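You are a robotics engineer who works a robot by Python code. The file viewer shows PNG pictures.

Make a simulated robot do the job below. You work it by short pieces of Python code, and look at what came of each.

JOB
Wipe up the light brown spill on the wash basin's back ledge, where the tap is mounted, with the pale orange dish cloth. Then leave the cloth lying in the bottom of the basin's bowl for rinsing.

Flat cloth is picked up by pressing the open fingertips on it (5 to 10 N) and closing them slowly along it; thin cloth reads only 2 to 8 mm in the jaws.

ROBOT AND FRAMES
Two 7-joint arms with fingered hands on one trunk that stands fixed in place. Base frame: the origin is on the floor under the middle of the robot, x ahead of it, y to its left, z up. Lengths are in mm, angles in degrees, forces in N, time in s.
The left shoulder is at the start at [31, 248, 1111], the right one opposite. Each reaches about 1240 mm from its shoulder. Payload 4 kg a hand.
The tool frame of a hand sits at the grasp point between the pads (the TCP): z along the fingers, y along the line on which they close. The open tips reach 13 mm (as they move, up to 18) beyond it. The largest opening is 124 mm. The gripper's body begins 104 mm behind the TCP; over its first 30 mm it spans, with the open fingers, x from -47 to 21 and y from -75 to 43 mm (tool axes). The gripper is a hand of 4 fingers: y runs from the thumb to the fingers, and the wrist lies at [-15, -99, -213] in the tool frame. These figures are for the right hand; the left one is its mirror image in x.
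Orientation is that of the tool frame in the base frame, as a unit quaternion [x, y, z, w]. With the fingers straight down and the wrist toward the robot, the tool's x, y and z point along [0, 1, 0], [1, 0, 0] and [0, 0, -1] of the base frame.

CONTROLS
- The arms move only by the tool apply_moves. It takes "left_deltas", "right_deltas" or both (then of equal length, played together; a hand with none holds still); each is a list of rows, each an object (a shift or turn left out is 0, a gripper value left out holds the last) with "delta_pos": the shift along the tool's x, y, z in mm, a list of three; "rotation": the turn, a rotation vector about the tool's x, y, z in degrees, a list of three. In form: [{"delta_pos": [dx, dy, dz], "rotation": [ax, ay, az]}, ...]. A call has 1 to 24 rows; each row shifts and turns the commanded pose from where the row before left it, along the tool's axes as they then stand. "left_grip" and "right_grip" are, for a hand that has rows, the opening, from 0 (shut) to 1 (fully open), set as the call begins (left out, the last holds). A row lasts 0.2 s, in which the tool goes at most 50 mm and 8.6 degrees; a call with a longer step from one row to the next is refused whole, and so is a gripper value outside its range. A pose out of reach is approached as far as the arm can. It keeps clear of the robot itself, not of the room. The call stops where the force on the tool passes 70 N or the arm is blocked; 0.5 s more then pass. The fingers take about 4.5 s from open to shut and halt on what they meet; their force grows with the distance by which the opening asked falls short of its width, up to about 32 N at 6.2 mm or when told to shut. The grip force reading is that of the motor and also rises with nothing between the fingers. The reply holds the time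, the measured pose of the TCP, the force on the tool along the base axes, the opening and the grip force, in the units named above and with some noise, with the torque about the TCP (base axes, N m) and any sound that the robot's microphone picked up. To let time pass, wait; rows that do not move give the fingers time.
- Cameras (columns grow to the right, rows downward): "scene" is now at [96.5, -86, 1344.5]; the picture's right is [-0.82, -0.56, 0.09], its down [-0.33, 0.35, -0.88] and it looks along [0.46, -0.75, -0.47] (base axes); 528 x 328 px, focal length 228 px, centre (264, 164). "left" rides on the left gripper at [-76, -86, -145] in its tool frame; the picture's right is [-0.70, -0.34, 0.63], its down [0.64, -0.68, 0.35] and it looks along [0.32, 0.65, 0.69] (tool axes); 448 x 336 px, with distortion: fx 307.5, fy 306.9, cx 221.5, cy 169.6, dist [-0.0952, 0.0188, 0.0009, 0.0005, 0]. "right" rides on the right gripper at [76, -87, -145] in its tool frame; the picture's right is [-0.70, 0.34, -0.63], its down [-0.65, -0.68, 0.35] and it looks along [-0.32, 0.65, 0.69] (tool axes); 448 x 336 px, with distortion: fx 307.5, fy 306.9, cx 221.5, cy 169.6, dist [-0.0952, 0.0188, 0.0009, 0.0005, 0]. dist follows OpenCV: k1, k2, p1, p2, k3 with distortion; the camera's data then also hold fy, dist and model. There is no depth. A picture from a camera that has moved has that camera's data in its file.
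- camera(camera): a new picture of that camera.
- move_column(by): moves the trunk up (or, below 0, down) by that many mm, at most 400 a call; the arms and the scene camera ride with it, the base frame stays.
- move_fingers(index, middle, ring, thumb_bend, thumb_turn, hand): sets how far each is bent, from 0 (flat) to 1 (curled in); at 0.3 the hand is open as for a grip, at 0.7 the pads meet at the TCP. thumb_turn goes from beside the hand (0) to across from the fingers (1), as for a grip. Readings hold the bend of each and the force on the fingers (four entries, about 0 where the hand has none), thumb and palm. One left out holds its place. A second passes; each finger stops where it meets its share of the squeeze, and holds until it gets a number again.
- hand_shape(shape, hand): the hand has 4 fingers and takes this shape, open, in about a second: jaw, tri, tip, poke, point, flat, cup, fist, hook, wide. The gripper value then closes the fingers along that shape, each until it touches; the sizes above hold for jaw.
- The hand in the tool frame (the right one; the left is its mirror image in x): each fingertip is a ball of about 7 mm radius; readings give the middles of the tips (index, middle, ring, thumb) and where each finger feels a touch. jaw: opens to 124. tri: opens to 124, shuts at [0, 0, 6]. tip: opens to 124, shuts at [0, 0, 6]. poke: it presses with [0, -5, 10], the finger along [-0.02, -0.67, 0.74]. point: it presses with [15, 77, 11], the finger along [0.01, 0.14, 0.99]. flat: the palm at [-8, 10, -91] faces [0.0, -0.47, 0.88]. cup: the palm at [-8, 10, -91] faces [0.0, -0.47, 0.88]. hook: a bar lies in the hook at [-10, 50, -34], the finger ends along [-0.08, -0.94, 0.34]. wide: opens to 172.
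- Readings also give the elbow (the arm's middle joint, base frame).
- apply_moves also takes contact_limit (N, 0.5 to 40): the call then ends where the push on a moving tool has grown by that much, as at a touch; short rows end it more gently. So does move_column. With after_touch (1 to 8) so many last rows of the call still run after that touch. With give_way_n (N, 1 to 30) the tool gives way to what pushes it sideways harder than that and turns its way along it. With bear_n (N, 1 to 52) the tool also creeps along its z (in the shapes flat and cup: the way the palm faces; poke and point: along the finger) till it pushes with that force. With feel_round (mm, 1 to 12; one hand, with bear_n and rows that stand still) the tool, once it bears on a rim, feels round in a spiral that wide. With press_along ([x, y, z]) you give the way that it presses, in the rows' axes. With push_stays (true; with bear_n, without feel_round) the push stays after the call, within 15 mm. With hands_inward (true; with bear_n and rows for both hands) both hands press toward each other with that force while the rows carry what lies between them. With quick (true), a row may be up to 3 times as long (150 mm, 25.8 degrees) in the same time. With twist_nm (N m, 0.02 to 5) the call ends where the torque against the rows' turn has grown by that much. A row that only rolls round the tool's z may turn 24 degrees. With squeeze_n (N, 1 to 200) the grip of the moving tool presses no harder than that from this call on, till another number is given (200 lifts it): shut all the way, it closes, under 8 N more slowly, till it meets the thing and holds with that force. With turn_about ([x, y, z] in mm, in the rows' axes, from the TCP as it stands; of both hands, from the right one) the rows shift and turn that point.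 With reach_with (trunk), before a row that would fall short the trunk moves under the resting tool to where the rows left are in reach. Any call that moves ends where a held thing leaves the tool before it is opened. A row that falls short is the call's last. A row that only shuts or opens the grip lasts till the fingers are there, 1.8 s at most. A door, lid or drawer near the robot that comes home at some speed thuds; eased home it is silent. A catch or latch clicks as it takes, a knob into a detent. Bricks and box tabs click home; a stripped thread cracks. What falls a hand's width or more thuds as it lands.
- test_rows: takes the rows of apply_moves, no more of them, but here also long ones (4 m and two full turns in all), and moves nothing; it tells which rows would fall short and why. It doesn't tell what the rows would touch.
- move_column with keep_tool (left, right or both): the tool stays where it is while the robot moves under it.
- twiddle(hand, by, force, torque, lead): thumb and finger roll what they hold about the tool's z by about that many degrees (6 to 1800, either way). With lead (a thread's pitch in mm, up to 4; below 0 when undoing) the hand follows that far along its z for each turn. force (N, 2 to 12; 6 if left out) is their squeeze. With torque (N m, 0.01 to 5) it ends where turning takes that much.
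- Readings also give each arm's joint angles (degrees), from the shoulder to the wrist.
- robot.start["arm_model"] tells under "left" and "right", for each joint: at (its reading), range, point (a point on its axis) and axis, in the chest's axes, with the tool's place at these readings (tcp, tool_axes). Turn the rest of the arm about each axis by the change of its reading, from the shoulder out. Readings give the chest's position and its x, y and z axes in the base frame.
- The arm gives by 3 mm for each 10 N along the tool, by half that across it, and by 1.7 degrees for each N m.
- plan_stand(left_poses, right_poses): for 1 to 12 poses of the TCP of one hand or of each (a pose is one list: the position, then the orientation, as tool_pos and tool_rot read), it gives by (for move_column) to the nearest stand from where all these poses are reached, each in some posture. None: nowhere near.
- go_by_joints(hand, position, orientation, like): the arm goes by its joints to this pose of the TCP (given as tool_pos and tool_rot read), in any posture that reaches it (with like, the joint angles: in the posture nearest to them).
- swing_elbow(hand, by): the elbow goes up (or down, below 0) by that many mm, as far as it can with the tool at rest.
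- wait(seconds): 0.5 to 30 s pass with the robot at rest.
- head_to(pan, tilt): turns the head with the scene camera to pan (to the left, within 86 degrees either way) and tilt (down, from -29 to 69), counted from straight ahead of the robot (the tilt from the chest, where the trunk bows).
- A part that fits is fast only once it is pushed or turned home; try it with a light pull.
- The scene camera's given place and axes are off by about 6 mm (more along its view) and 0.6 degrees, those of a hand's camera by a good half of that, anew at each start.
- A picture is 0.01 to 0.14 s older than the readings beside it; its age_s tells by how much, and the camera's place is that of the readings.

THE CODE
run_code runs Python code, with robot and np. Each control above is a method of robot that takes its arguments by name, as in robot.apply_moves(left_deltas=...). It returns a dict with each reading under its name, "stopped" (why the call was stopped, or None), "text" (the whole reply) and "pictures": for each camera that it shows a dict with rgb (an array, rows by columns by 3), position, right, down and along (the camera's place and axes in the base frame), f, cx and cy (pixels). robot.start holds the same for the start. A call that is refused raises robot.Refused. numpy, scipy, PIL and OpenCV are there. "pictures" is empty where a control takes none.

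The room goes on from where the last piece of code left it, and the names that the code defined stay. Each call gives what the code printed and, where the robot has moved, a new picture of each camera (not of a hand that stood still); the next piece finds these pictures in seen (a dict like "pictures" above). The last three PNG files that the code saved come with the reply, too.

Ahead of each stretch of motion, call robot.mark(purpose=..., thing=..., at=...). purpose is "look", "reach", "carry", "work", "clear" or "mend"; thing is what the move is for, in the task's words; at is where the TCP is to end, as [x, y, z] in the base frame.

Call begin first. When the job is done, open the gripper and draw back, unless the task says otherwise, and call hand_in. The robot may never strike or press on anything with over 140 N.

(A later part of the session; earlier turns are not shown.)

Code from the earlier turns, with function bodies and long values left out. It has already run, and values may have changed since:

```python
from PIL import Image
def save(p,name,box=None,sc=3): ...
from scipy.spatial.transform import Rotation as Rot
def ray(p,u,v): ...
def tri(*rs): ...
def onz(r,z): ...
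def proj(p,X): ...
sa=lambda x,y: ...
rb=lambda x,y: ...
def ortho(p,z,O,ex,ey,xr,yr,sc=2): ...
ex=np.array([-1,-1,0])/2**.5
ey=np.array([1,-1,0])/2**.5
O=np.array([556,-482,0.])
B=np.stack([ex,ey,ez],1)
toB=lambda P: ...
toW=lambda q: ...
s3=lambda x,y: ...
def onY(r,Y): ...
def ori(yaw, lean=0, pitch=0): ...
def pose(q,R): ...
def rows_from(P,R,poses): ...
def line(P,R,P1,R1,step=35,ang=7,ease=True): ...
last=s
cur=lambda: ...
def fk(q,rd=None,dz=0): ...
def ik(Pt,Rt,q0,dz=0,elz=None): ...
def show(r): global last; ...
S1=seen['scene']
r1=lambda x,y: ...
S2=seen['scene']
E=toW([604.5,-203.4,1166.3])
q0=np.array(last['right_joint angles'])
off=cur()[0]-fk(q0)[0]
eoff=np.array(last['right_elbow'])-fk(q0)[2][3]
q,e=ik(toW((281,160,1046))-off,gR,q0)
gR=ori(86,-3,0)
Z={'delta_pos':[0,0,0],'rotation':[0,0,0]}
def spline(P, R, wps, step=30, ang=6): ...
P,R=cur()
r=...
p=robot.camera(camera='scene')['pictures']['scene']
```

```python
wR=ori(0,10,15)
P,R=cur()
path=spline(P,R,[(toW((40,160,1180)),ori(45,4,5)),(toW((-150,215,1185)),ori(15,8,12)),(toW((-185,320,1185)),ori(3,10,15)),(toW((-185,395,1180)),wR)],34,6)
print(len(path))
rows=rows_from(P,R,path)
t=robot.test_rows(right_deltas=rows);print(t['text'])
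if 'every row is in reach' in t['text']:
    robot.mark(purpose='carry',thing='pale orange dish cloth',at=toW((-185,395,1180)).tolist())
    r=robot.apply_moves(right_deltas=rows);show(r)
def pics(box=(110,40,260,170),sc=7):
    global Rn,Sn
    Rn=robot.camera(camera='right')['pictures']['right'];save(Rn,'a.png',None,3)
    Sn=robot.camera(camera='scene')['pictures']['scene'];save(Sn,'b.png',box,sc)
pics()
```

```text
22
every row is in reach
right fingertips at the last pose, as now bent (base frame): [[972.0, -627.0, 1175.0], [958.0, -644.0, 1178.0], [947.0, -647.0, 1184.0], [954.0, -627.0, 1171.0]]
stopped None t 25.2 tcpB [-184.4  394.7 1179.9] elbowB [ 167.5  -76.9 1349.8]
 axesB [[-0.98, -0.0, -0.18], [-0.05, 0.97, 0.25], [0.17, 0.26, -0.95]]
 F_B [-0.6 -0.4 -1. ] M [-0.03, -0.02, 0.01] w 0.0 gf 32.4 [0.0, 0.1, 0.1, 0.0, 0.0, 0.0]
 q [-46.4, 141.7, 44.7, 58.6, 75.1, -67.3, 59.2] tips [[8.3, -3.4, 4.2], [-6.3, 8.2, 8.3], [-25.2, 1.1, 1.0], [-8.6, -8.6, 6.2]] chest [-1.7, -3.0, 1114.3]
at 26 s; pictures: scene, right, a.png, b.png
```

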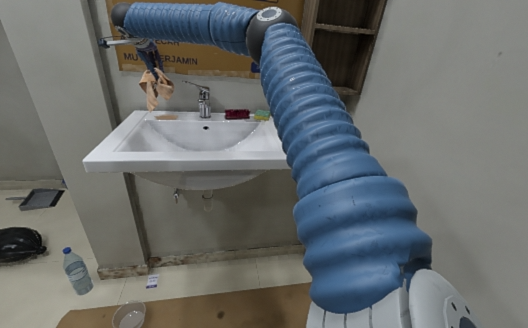

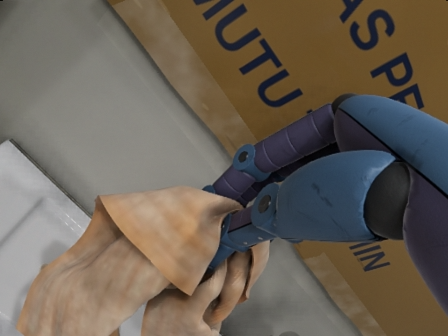

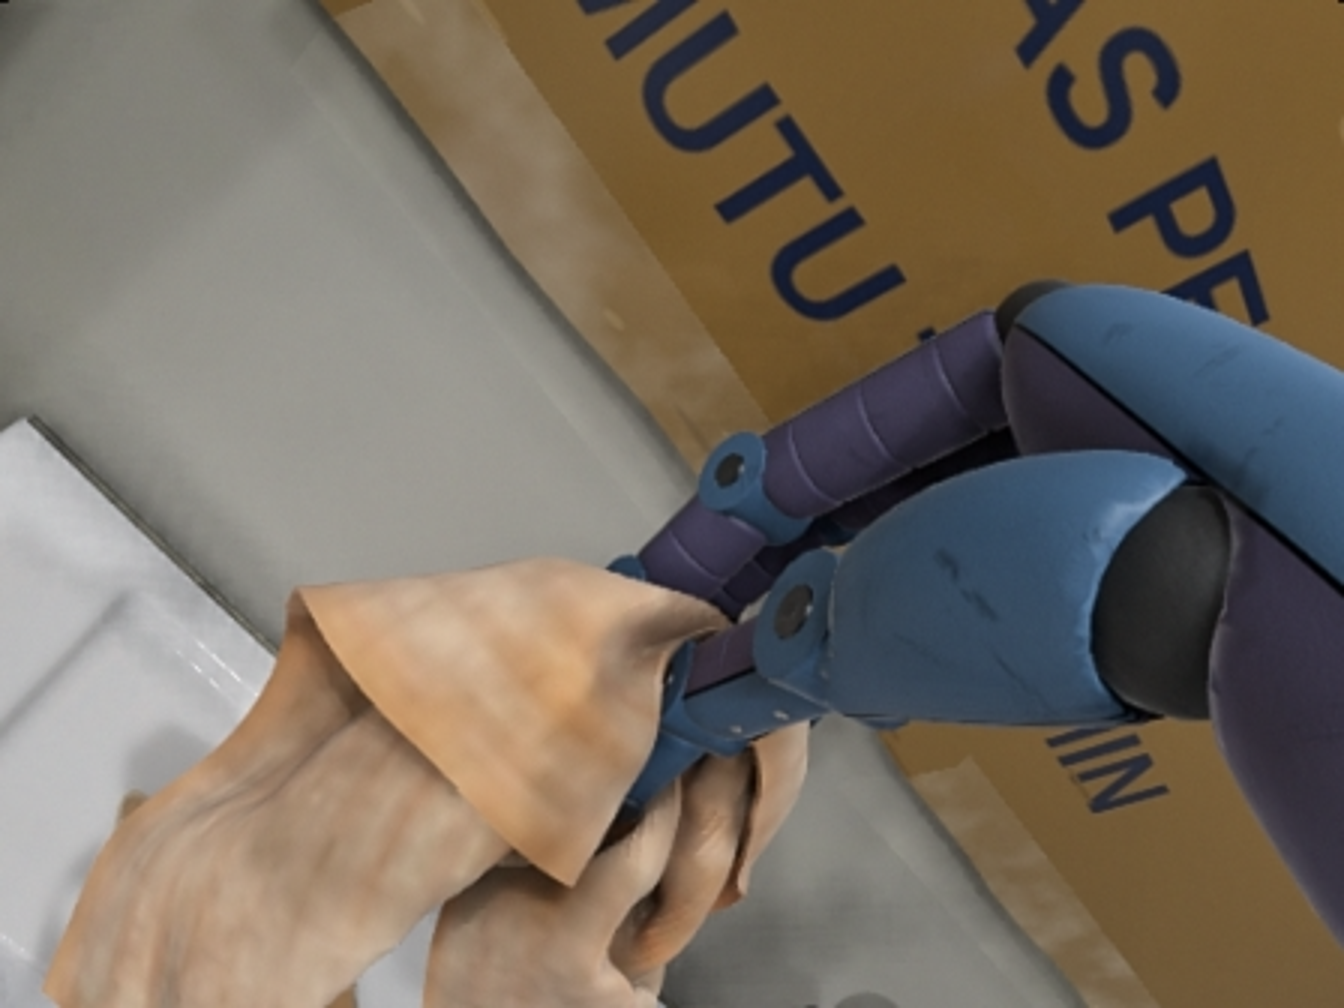

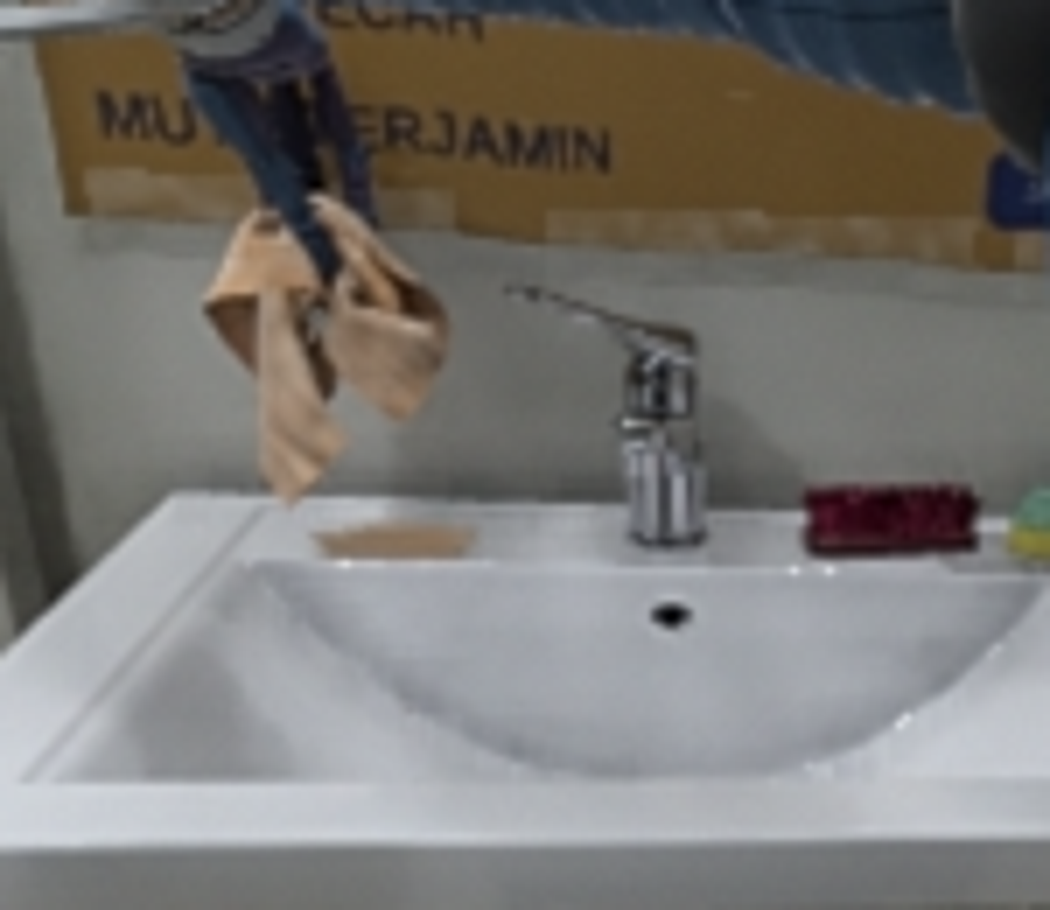

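```python
wR=ori(0,17,15)
robot.mark(purpose='work',thing='light brown spill',at=toW((-200,408,1038)).tolist())
P,R=cur()
r=robot.apply_moves(right_deltas=rows_from(P,R,spline(P,R,[(toW((-185,412,1140)),ori(0,13,15)),(toW((-200,408,1058)),wR)],20,5)));show(r)
if r['stopped'] is None:
    P,R=cur()
    r=robot.apply_moves(right_deltas=rows_from(P,R,line(P,R,P+[0,0,-27],R,3,5,False)),contact_limit=3.5);show(r)
pics()
```

```text
stopped None t 28.9 tcpB [-201.2  406.9 1058.4] elbowB [ 129.4  -59.  1305.8]
 axesB [[-0.96, 0.0, -0.29], [-0.07, 0.97, 0.25], [0.28, 0.26, -0.92]]
 F_B [0.3 0.3 0.3] M [0.01, -0.04, 0.0] w 0.0 gf 32.6 [0.1, 0.0, 0.0, 0.0, 0.1, 0.0]
 q [-54.1, 144.2, 41.2, 58.0, 71.6, -64.6, 63.4] tips [[8.3, -3.4, 4.2], [-6.3, 8.2, 8.3], [-25.2, 1.1, 1.0], [-8.6, -8.6, 6.2]] chest [-1.7, -2.9, 1114.3]
stopped stopped in row 7 (right hand): the force on the tool changed by as much as was asked; the commanded pose now lies on the row's line, as far along as the tool got t 30.9 tcpB [-201.8  407.6 1043.4] elbowB [ 131.5  -56.9 1300.2]
 axesB [[-0.96, -0.0, -0.29], [-0.07, 0.97, 0.25], [0.28, 0.26, -0.93]]
 F_B [-1.   0.1  0.9] M [0.03, -0.02, -0.01] w 0.0 gf 32.0 [0.0, 0.1, 0.1, 0.1, 0.0, 0.1]
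 q [-54.8, 144.2, 40.9, 58.3, 71.2, -64.1, 64.4] tips [[8.1, -3.8, 3.3], [-6.3, 8.2, 8.3], [-25.2, 1.1, 1.0], [-9.9, -8.2, 6.1]] chest [-1.7, -2.7, 1114.2]
at 31 s; pictures: scene, right, a.png, b.png
```

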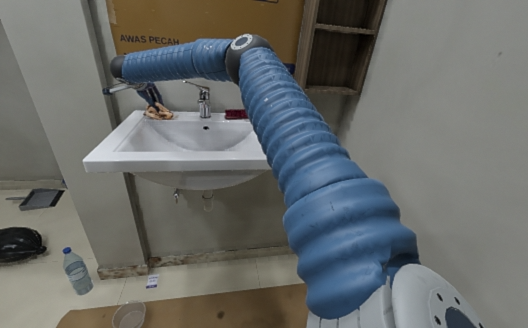

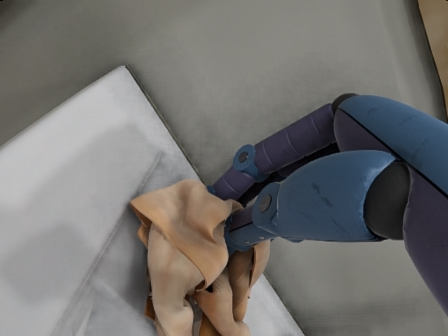

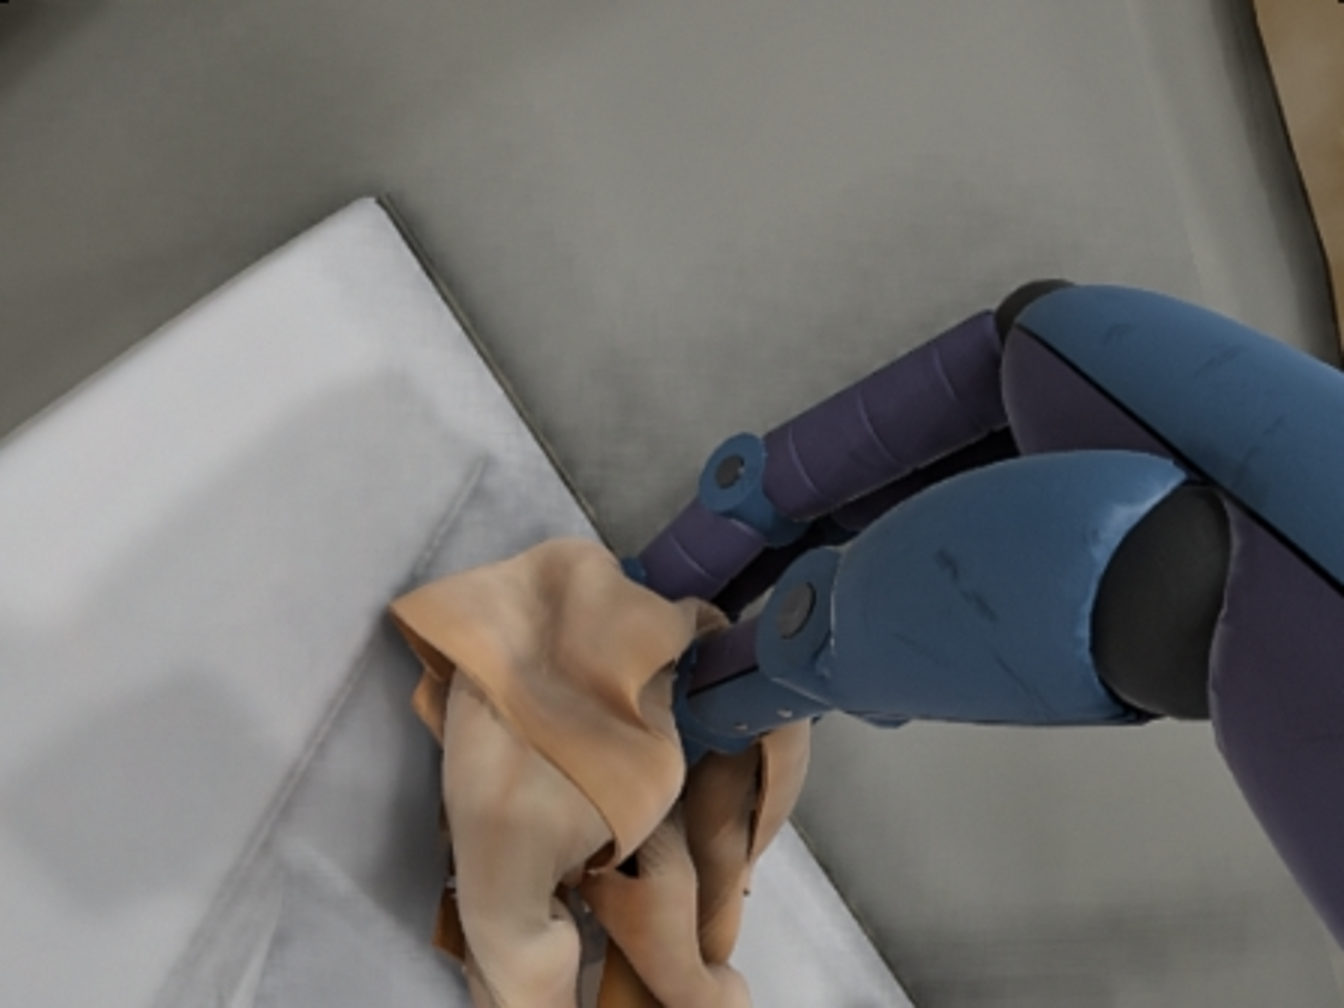

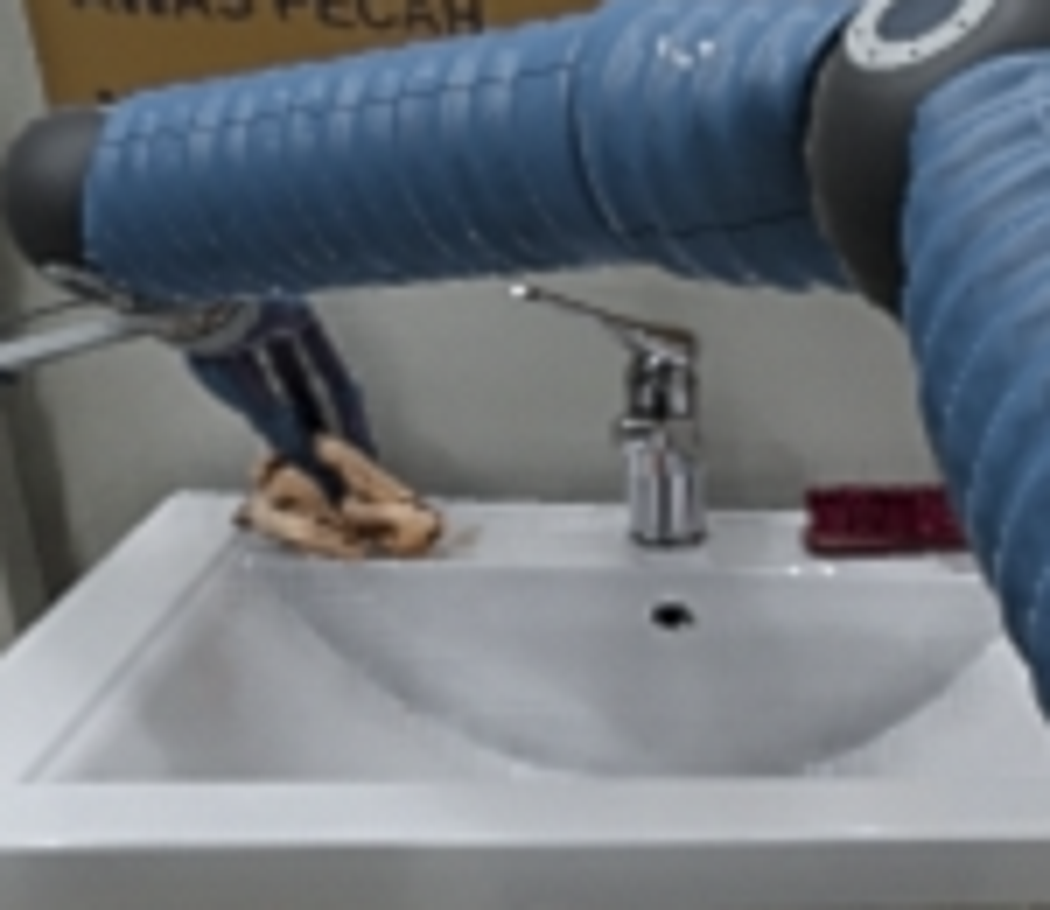

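```python
def wipe(pts,step=10,n=3):
    P,R=cur();z=P[2];poses=[];A=P
    for x,y in pts:
        Bp=toW((x,y,z));poses+=line(A,R,Bp,R,step,5,False);A=Bp
    assert len(poses)<=24,len(poses)
    robot.mark(purpose='work',thing='light brown spill',at=A.tolist())
    r=robot.apply_moves(right_deltas=rows_from(P,R,poses),bear_n=n,press_along=R.inv().apply([0,0,-1.]).tolist());show(r)
wipe([(-170,419),(-125,414),(-115,400),(-124,388),(-205,388)],10)
pics()
```

```text
stopped None t 35.8 tcpB [-203.5  387.9 1040.6] elbowB [ 135.8  -61.3 1309.7]
 axesB [[-0.96, 0.0, -0.29], [-0.07, 0.97, 0.25], [0.28, 0.26, -0.92]]
 F_B [1.2 0.2 2.4] M [-0.06, 0.02, 0.01] w 0.0 gf 32.2 [0.0, 0.0, 0.1, 0.0, 0.1, 0.0]
 q [-53.2, 143.7, 40.1, 62.4, 70.4, -65.4, 67.2] tips [[7.3, -4.6, 3.5], [-5.0, 8.9, 9.7], [-24.9, 2.3, 1.3], [-10.6, -6.9, 5.4]] chest [-1.8, -2.5, 1114.3]
at 36 s; pictures: scene, right, a.png, b.png
```

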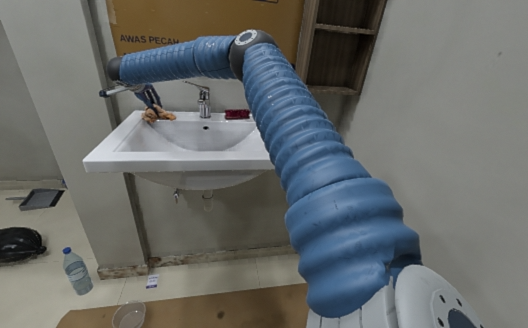

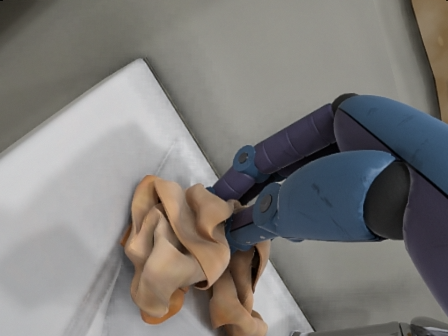

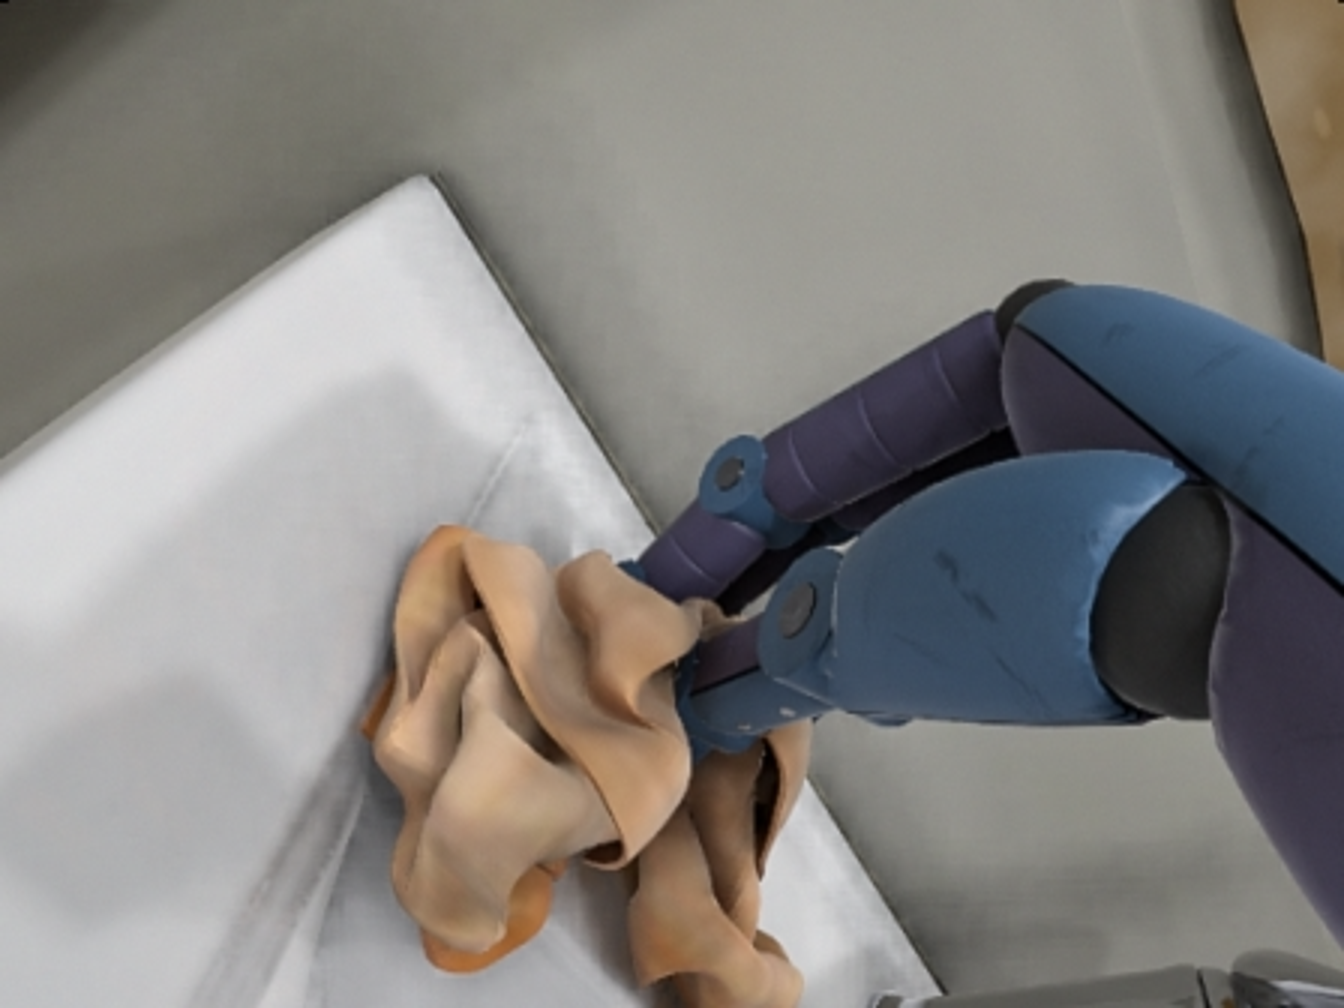

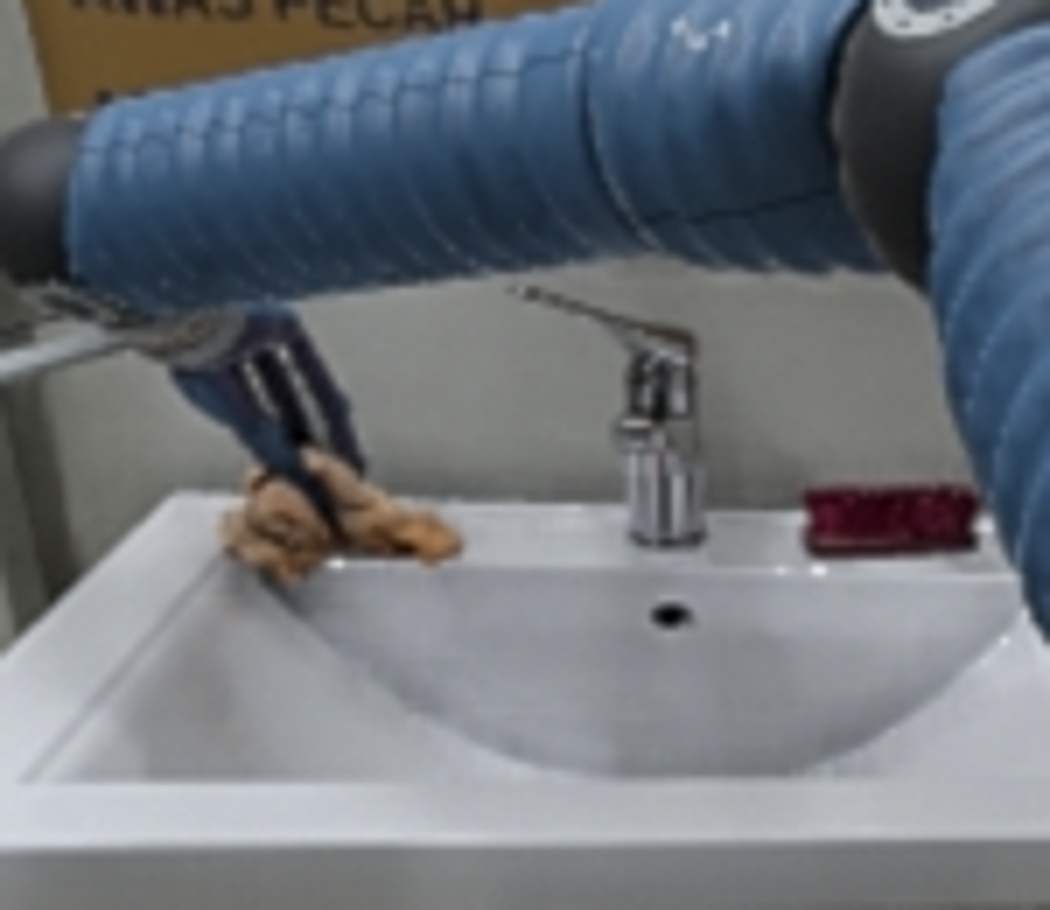

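```python
wipe([(-203,376),(-192,369),(-122,369)],8)
pics()
```

```text
stopped None t 38.9 tcpB [-123.5  368.8 1038.5] elbowB [ 223.7  -60.  1323.6]
 axesB [[-0.96, -0.0, -0.28], [-0.07, 0.97, 0.25], [0.27, 0.26, -0.93]]
 F_B [-0.1  0.6  3. ] M [0.0, -0.04, -0.02] w 0.0 gf 31.8 [0.0, 0.1, 0.1, 0.1, 0.0, 0.1]
 q [-46.1, 135.3, 36.5, 74.9, 65.6, -66.2, 70.4] tips [[6.8, -5.7, 2.6], [-5.8, 8.7, 9.2], [-24.9, 0.2, 0.8], [-10.5, -6.2, 5.9]] chest [-2.4, -2.7, 1114.4]
at 39 s; pictures: scene, right, a.png, b.png
```

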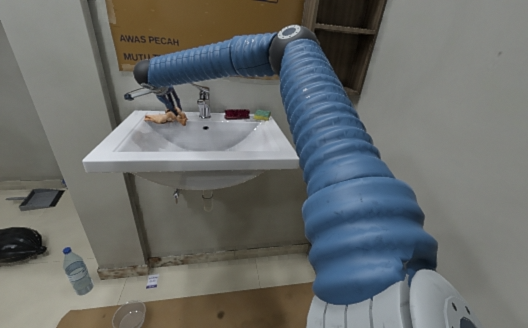

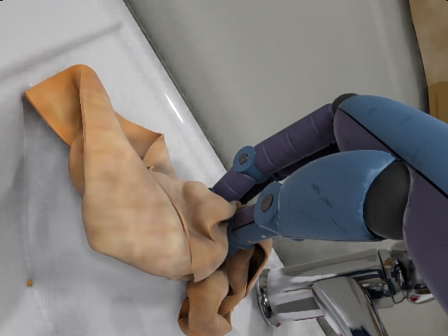

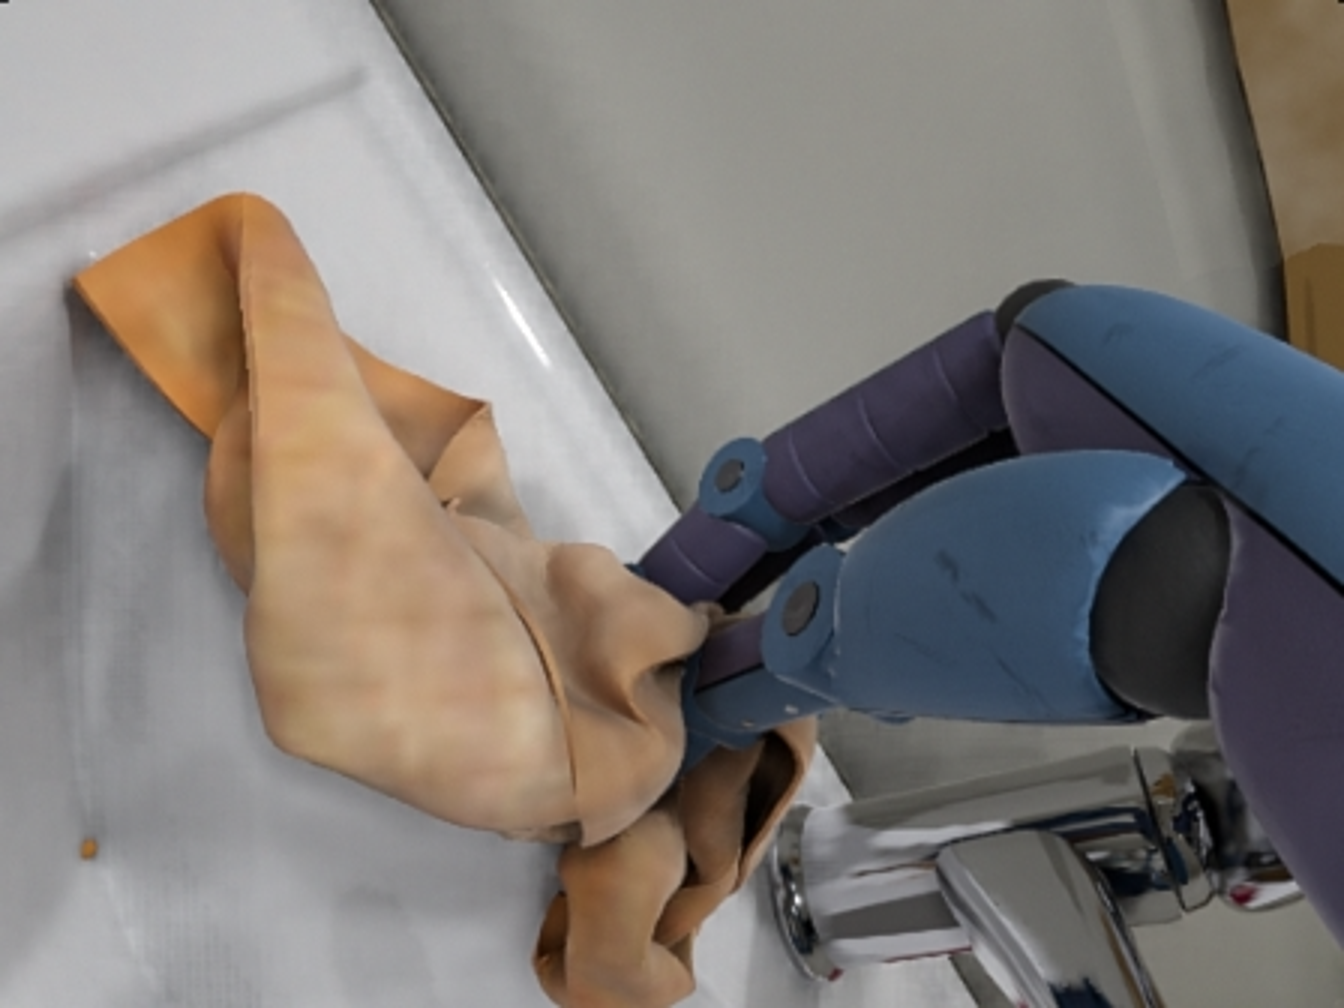

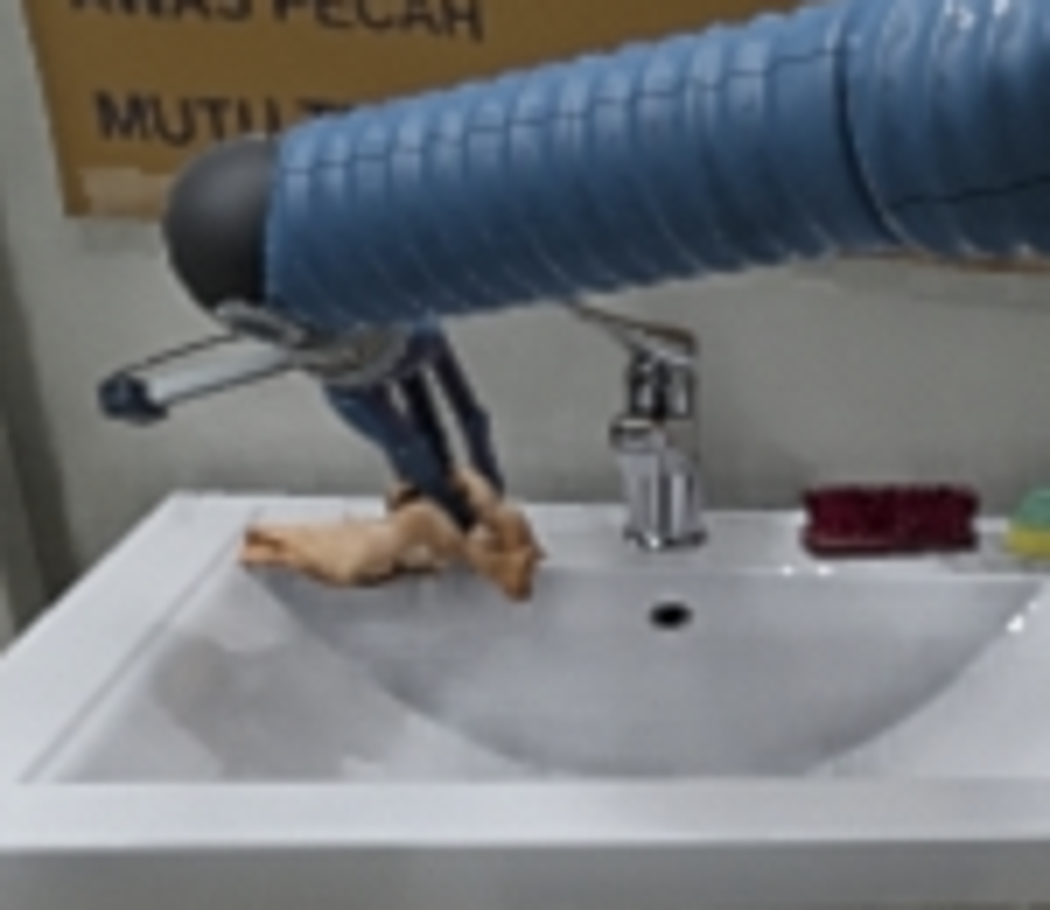

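```python
robot.mark(purpose='carry',thing='pale orange dish cloth',at=toW((0,205,930)).tolist())
P,R=cur()
r=robot.apply_moves(right_deltas=rows_from(P,R,spline(P,R,[(toW((-130,352,1062)),wR),(toW((-125,290,1078)),ori(3,13,11)),(toW((-90,225,1075)),ori(10,8,6))],20,5)));show(r)
pics()
Image.fromarray(ortho(Rn,1023,O,ex,ey,(-300,0),(320,480),4)).save('c.png')
```

```text
stopped None t 41.6 tcpB [ -89.6  226.3 1074.6] elbowB [ 359.8  -90.5 1334.8]
 axesB [[-0.98, -0.17, -0.14], [-0.19, 0.98, 0.1], [0.12, 0.13, -0.98]]
 F_B [-0.5 -0.1 -0.2] M [-0.01, 0.03, 0.01] w 0.0 gf 31.6 [0.0, 0.0, 0.0, 0.1, 0.0, 0.0]
 q [-31.6, 122.9, 37.4, 97.4, 71.3, -70.4, 68.5] tips [[6.8, -5.7, 2.6], [-5.8, 8.7, 9.2], [-24.9, 0.2, 0.8], [-10.5, -6.2, 5.9]] chest [-3.0, -4.6, 1113.5]
at 43 s; pictures: scene, right, a.png, b.png, c.png
```

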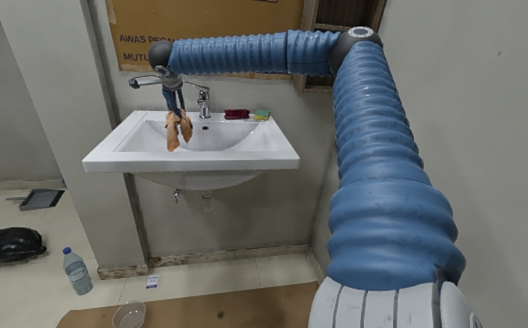

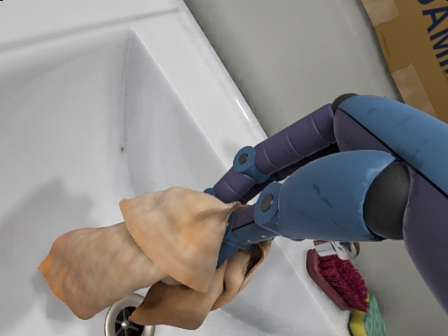

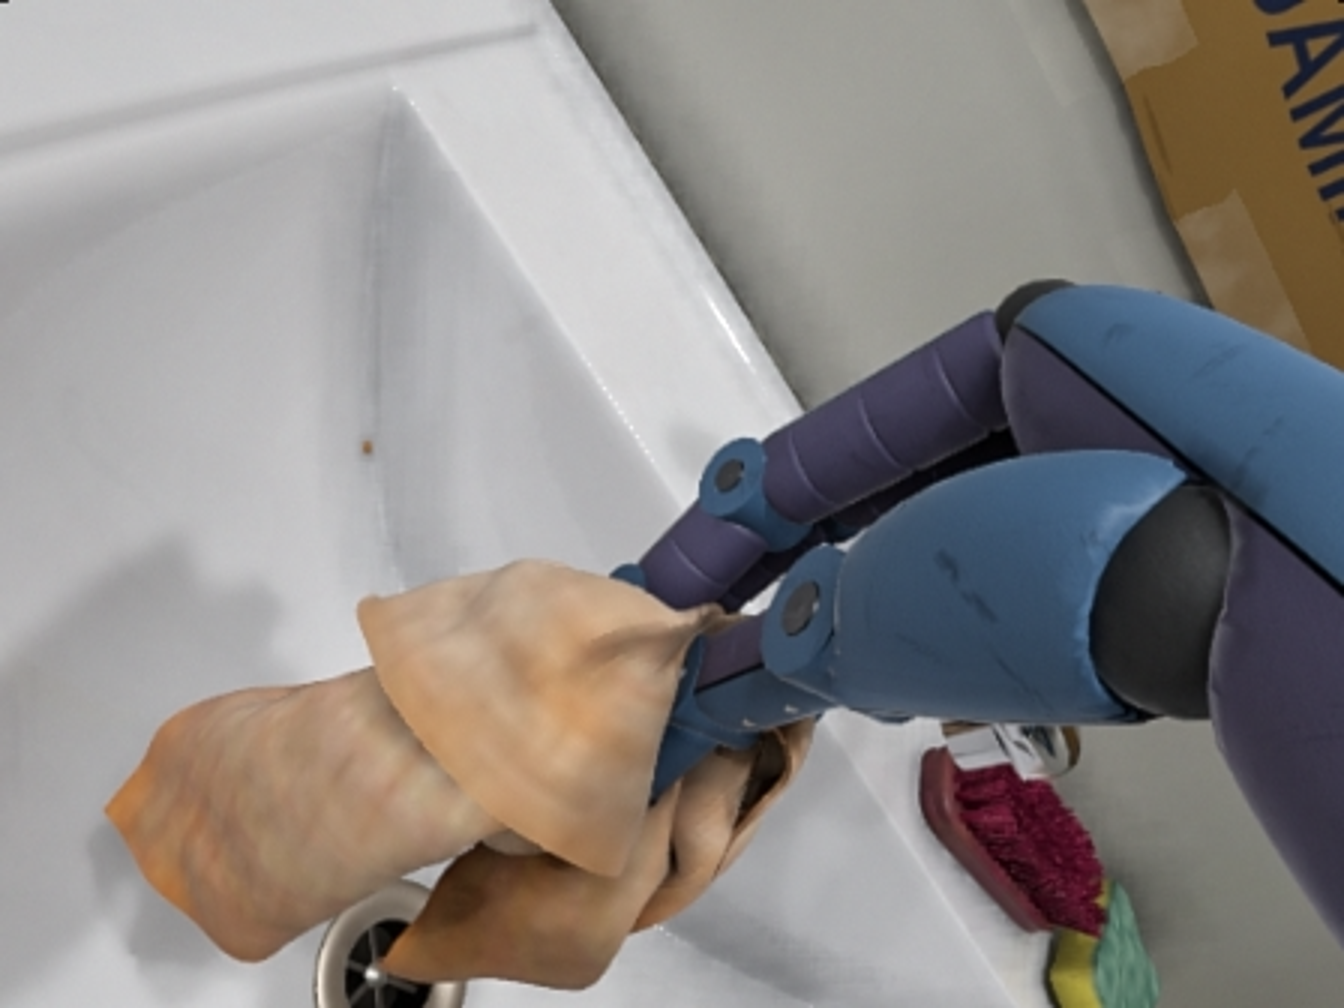

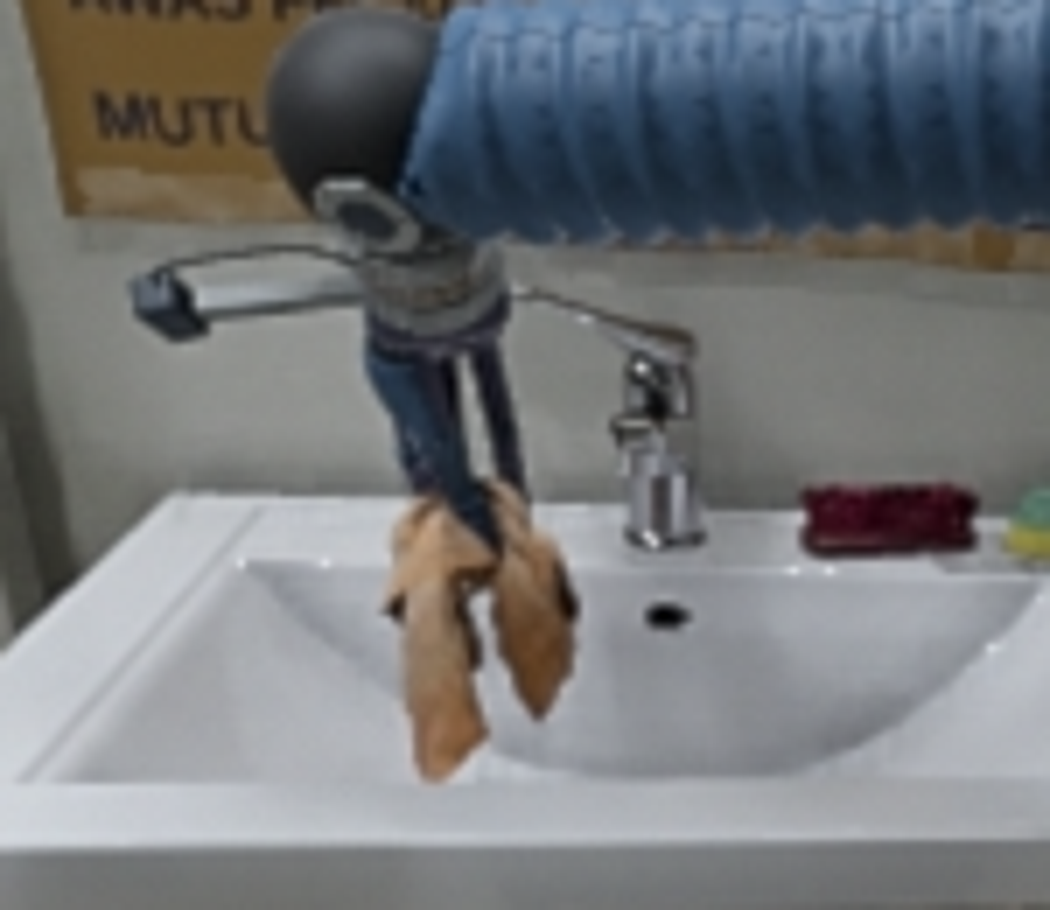

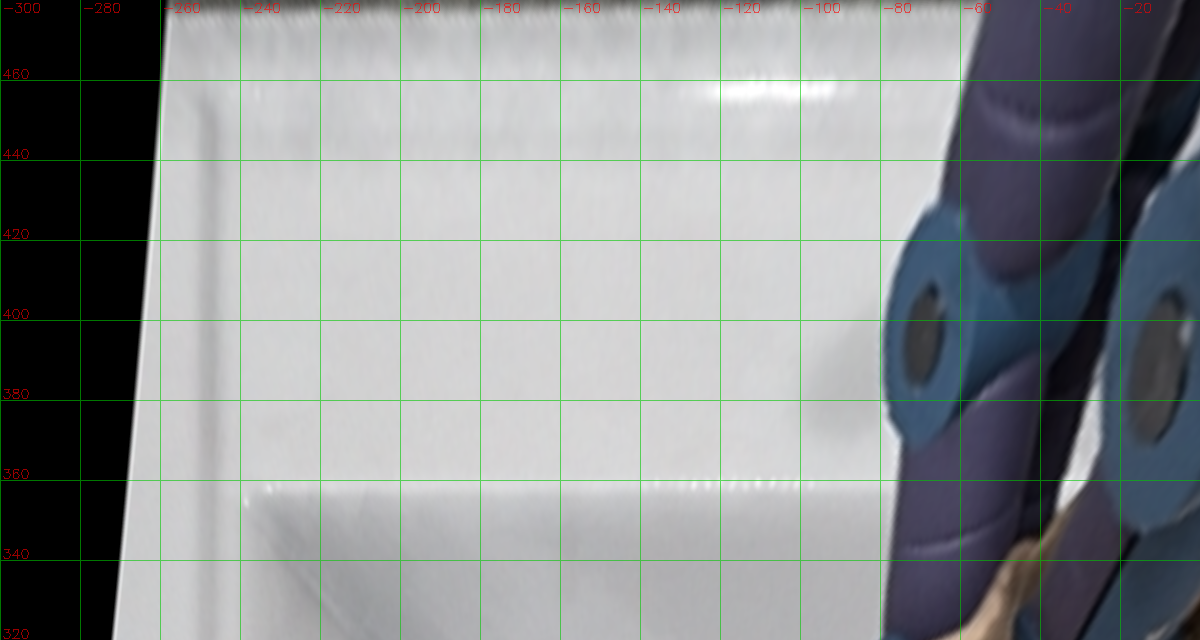

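```python
dR=ori(15,0,0)
robot.mark(purpose='carry',thing='pale orange dish cloth',at=toW((8,215,925)).tolist())
P,R=cur()
rows=rows_from(P,R,spline(P,R,[(toW((-25,195,1040)),ori(14,3,2)),(toW((8,203,990)),dR),(toW((8,215,927)),dR)],18,5))
t=robot.test_rows(right_deltas=rows);print(t['text'])
if 'every row is in reach' in t['text']:
    r=robot.apply_moves(right_deltas=rows);show(r)
pics()
```

```text
every row is in reach
right fingertips at the last pose, as now bent (base frame): [[701.0, -631.0, 925.0], [708.0, -649.0, 918.0], [691.0, -662.0, 927.0], [692.0, -646.0, 922.0]]
stopped None t 46.8 tcpB [  7.8 216.2 928.1] elbowB [ 475.  -100.8 1214.3]
 axesB [[-0.97, -0.26, -0.0], [-0.26, 0.97, 0.0], [0.0, 0.0, -1.0]]
 F_B [-0.2 -0.1 -0.4] M [-0.02, 0.04, -0.04] w 0.0 gf 32.0 [0.0, 0.0, 0.1, 0.1, 0.0, 0.0]
 q [-32.3, 104.9, 33.3, 104.3, 66.6, -61.2, 63.3] tips [[6.8, -5.7, 2.6], [-5.8, 8.7, 9.2], [-24.9, 0.2, 0.8], [-11.1, -5.6, 6.2]] chest [-3.1, -4.5, 1113.2]
at 47 s; pictures: scene, right, a.png, b.png
```

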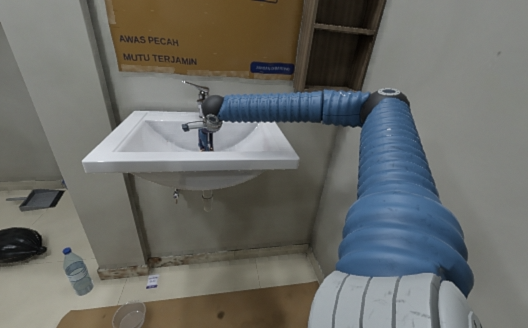

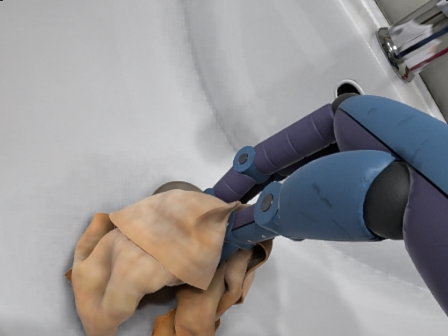

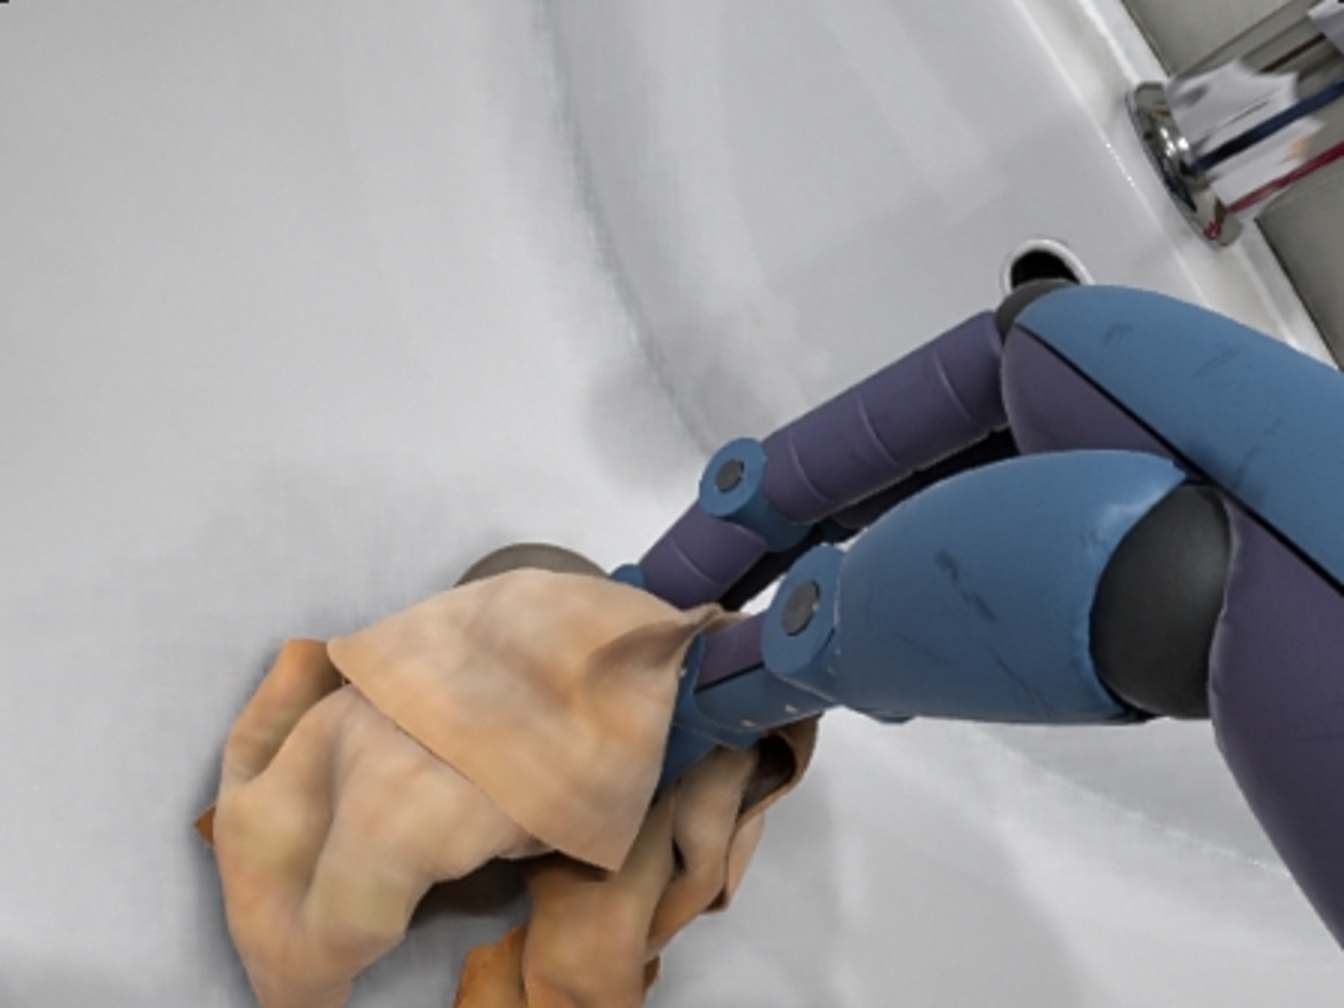

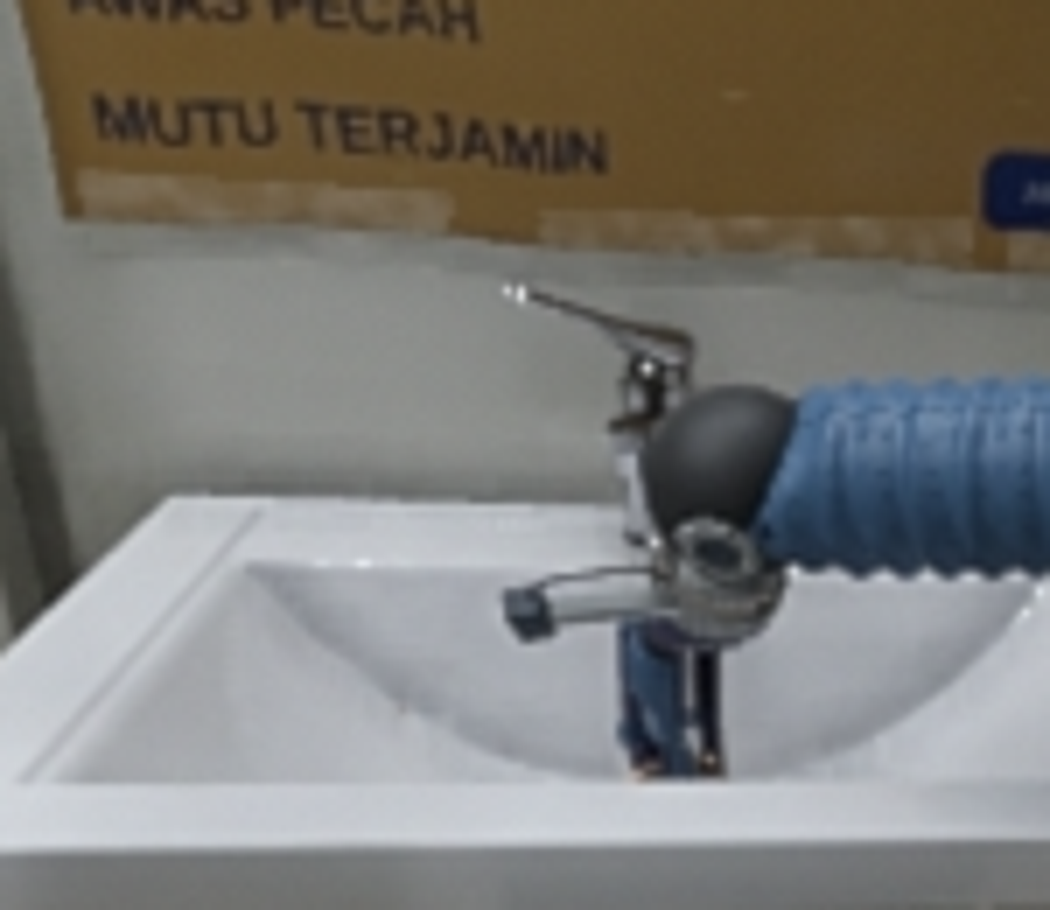

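```python
end=toW((60,90,1200))
robot.mark(purpose='clear',thing='pale orange dish cloth',at=end.tolist())
r=robot.apply_moves(right_deltas=[Z]*6,right_grip=0.8);show(r)
P,R=cur()
rows=rows_from(P,R,spline(P,R,[(toW((8,208,975)),dR),(toW((18,160,1060)),ori(22)),(end,ori(35))],26,5))
t=robot.test_rows(right_deltas=rows);print(t['text'])
if 'every row is in reach' in t['text'] and r['right_grip_width']>60:
    r=robot.apply_moves(right_deltas=rows,right_grip=1.0);show(r)
pics((70,60,320,200),5)
Image.fromarray(ortho(Rn,1023,O,ex,ey,(-310,310),(0,480),2)).save('c.png')
```

```text
stopped None t 49.5 tcpB [  7.7 215.9 928.2] elbowB [ 475.  -100.8 1214.3]
 axesB [[-0.96, -0.26, -0.0], [-0.26, 0.96, 0.0], [0.0, 0.0, -1.0]]
 F_B [0.  0.4 0.4] M [-0.02, -0.03, 0.0] w 99.4 gf 0.1 [0.1, 0.1, 0.0, 0.0, 0.0, 0.1]
 q [-32.4, 104.9, 33.3, 104.3, 66.6, -61.1, 63.3] tips [[7.6, 57.2, 5.1], [-9.2, 56.7, 5.2], [-26.5, 57.3, 0.0], [-0.1, -58.3, 3.9]] chest [-3.4, -4.4, 1113.4]
every row is in reach
right fingertips at the last pose, as now bent (base frame): [[633.0, -589.0, 1194.0], [630.0, -606.0, 1194.0], [628.0, -623.0, 1199.0], [519.0, -577.0, 1195.0]]
stopped None t 52.9 tcpB [  59.8   87.8 1199.7] elbowB [ 532.7 -139.2 1202.6]
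 axesB [[-0.82, -0.57, 0.0], [-0.57, 0.82, 0.0], [-0.0, 0.0, -1.0]]
 F_B [0.1 0.1 0.3] M [-0.03, 0.02, 0.0] w 123.1 gf 0.0 [0.0, 0.0, 0.0, 0.0, 0.1, 0.0]
 q [-6.9, 98.1, 43.8, 110.8, 87.2, -85.1, 35.3] tips [[8.3, 69.0, 5.7], [-8.9, 69.8, 5.3], [-26.0, 70.3, 0.9], [-0.4, -68.6, 1.6]] chest [-3.2, -4.3, 1112.8]
at 53 s; pictures: scene, right, a.png, b.png, c.png
```

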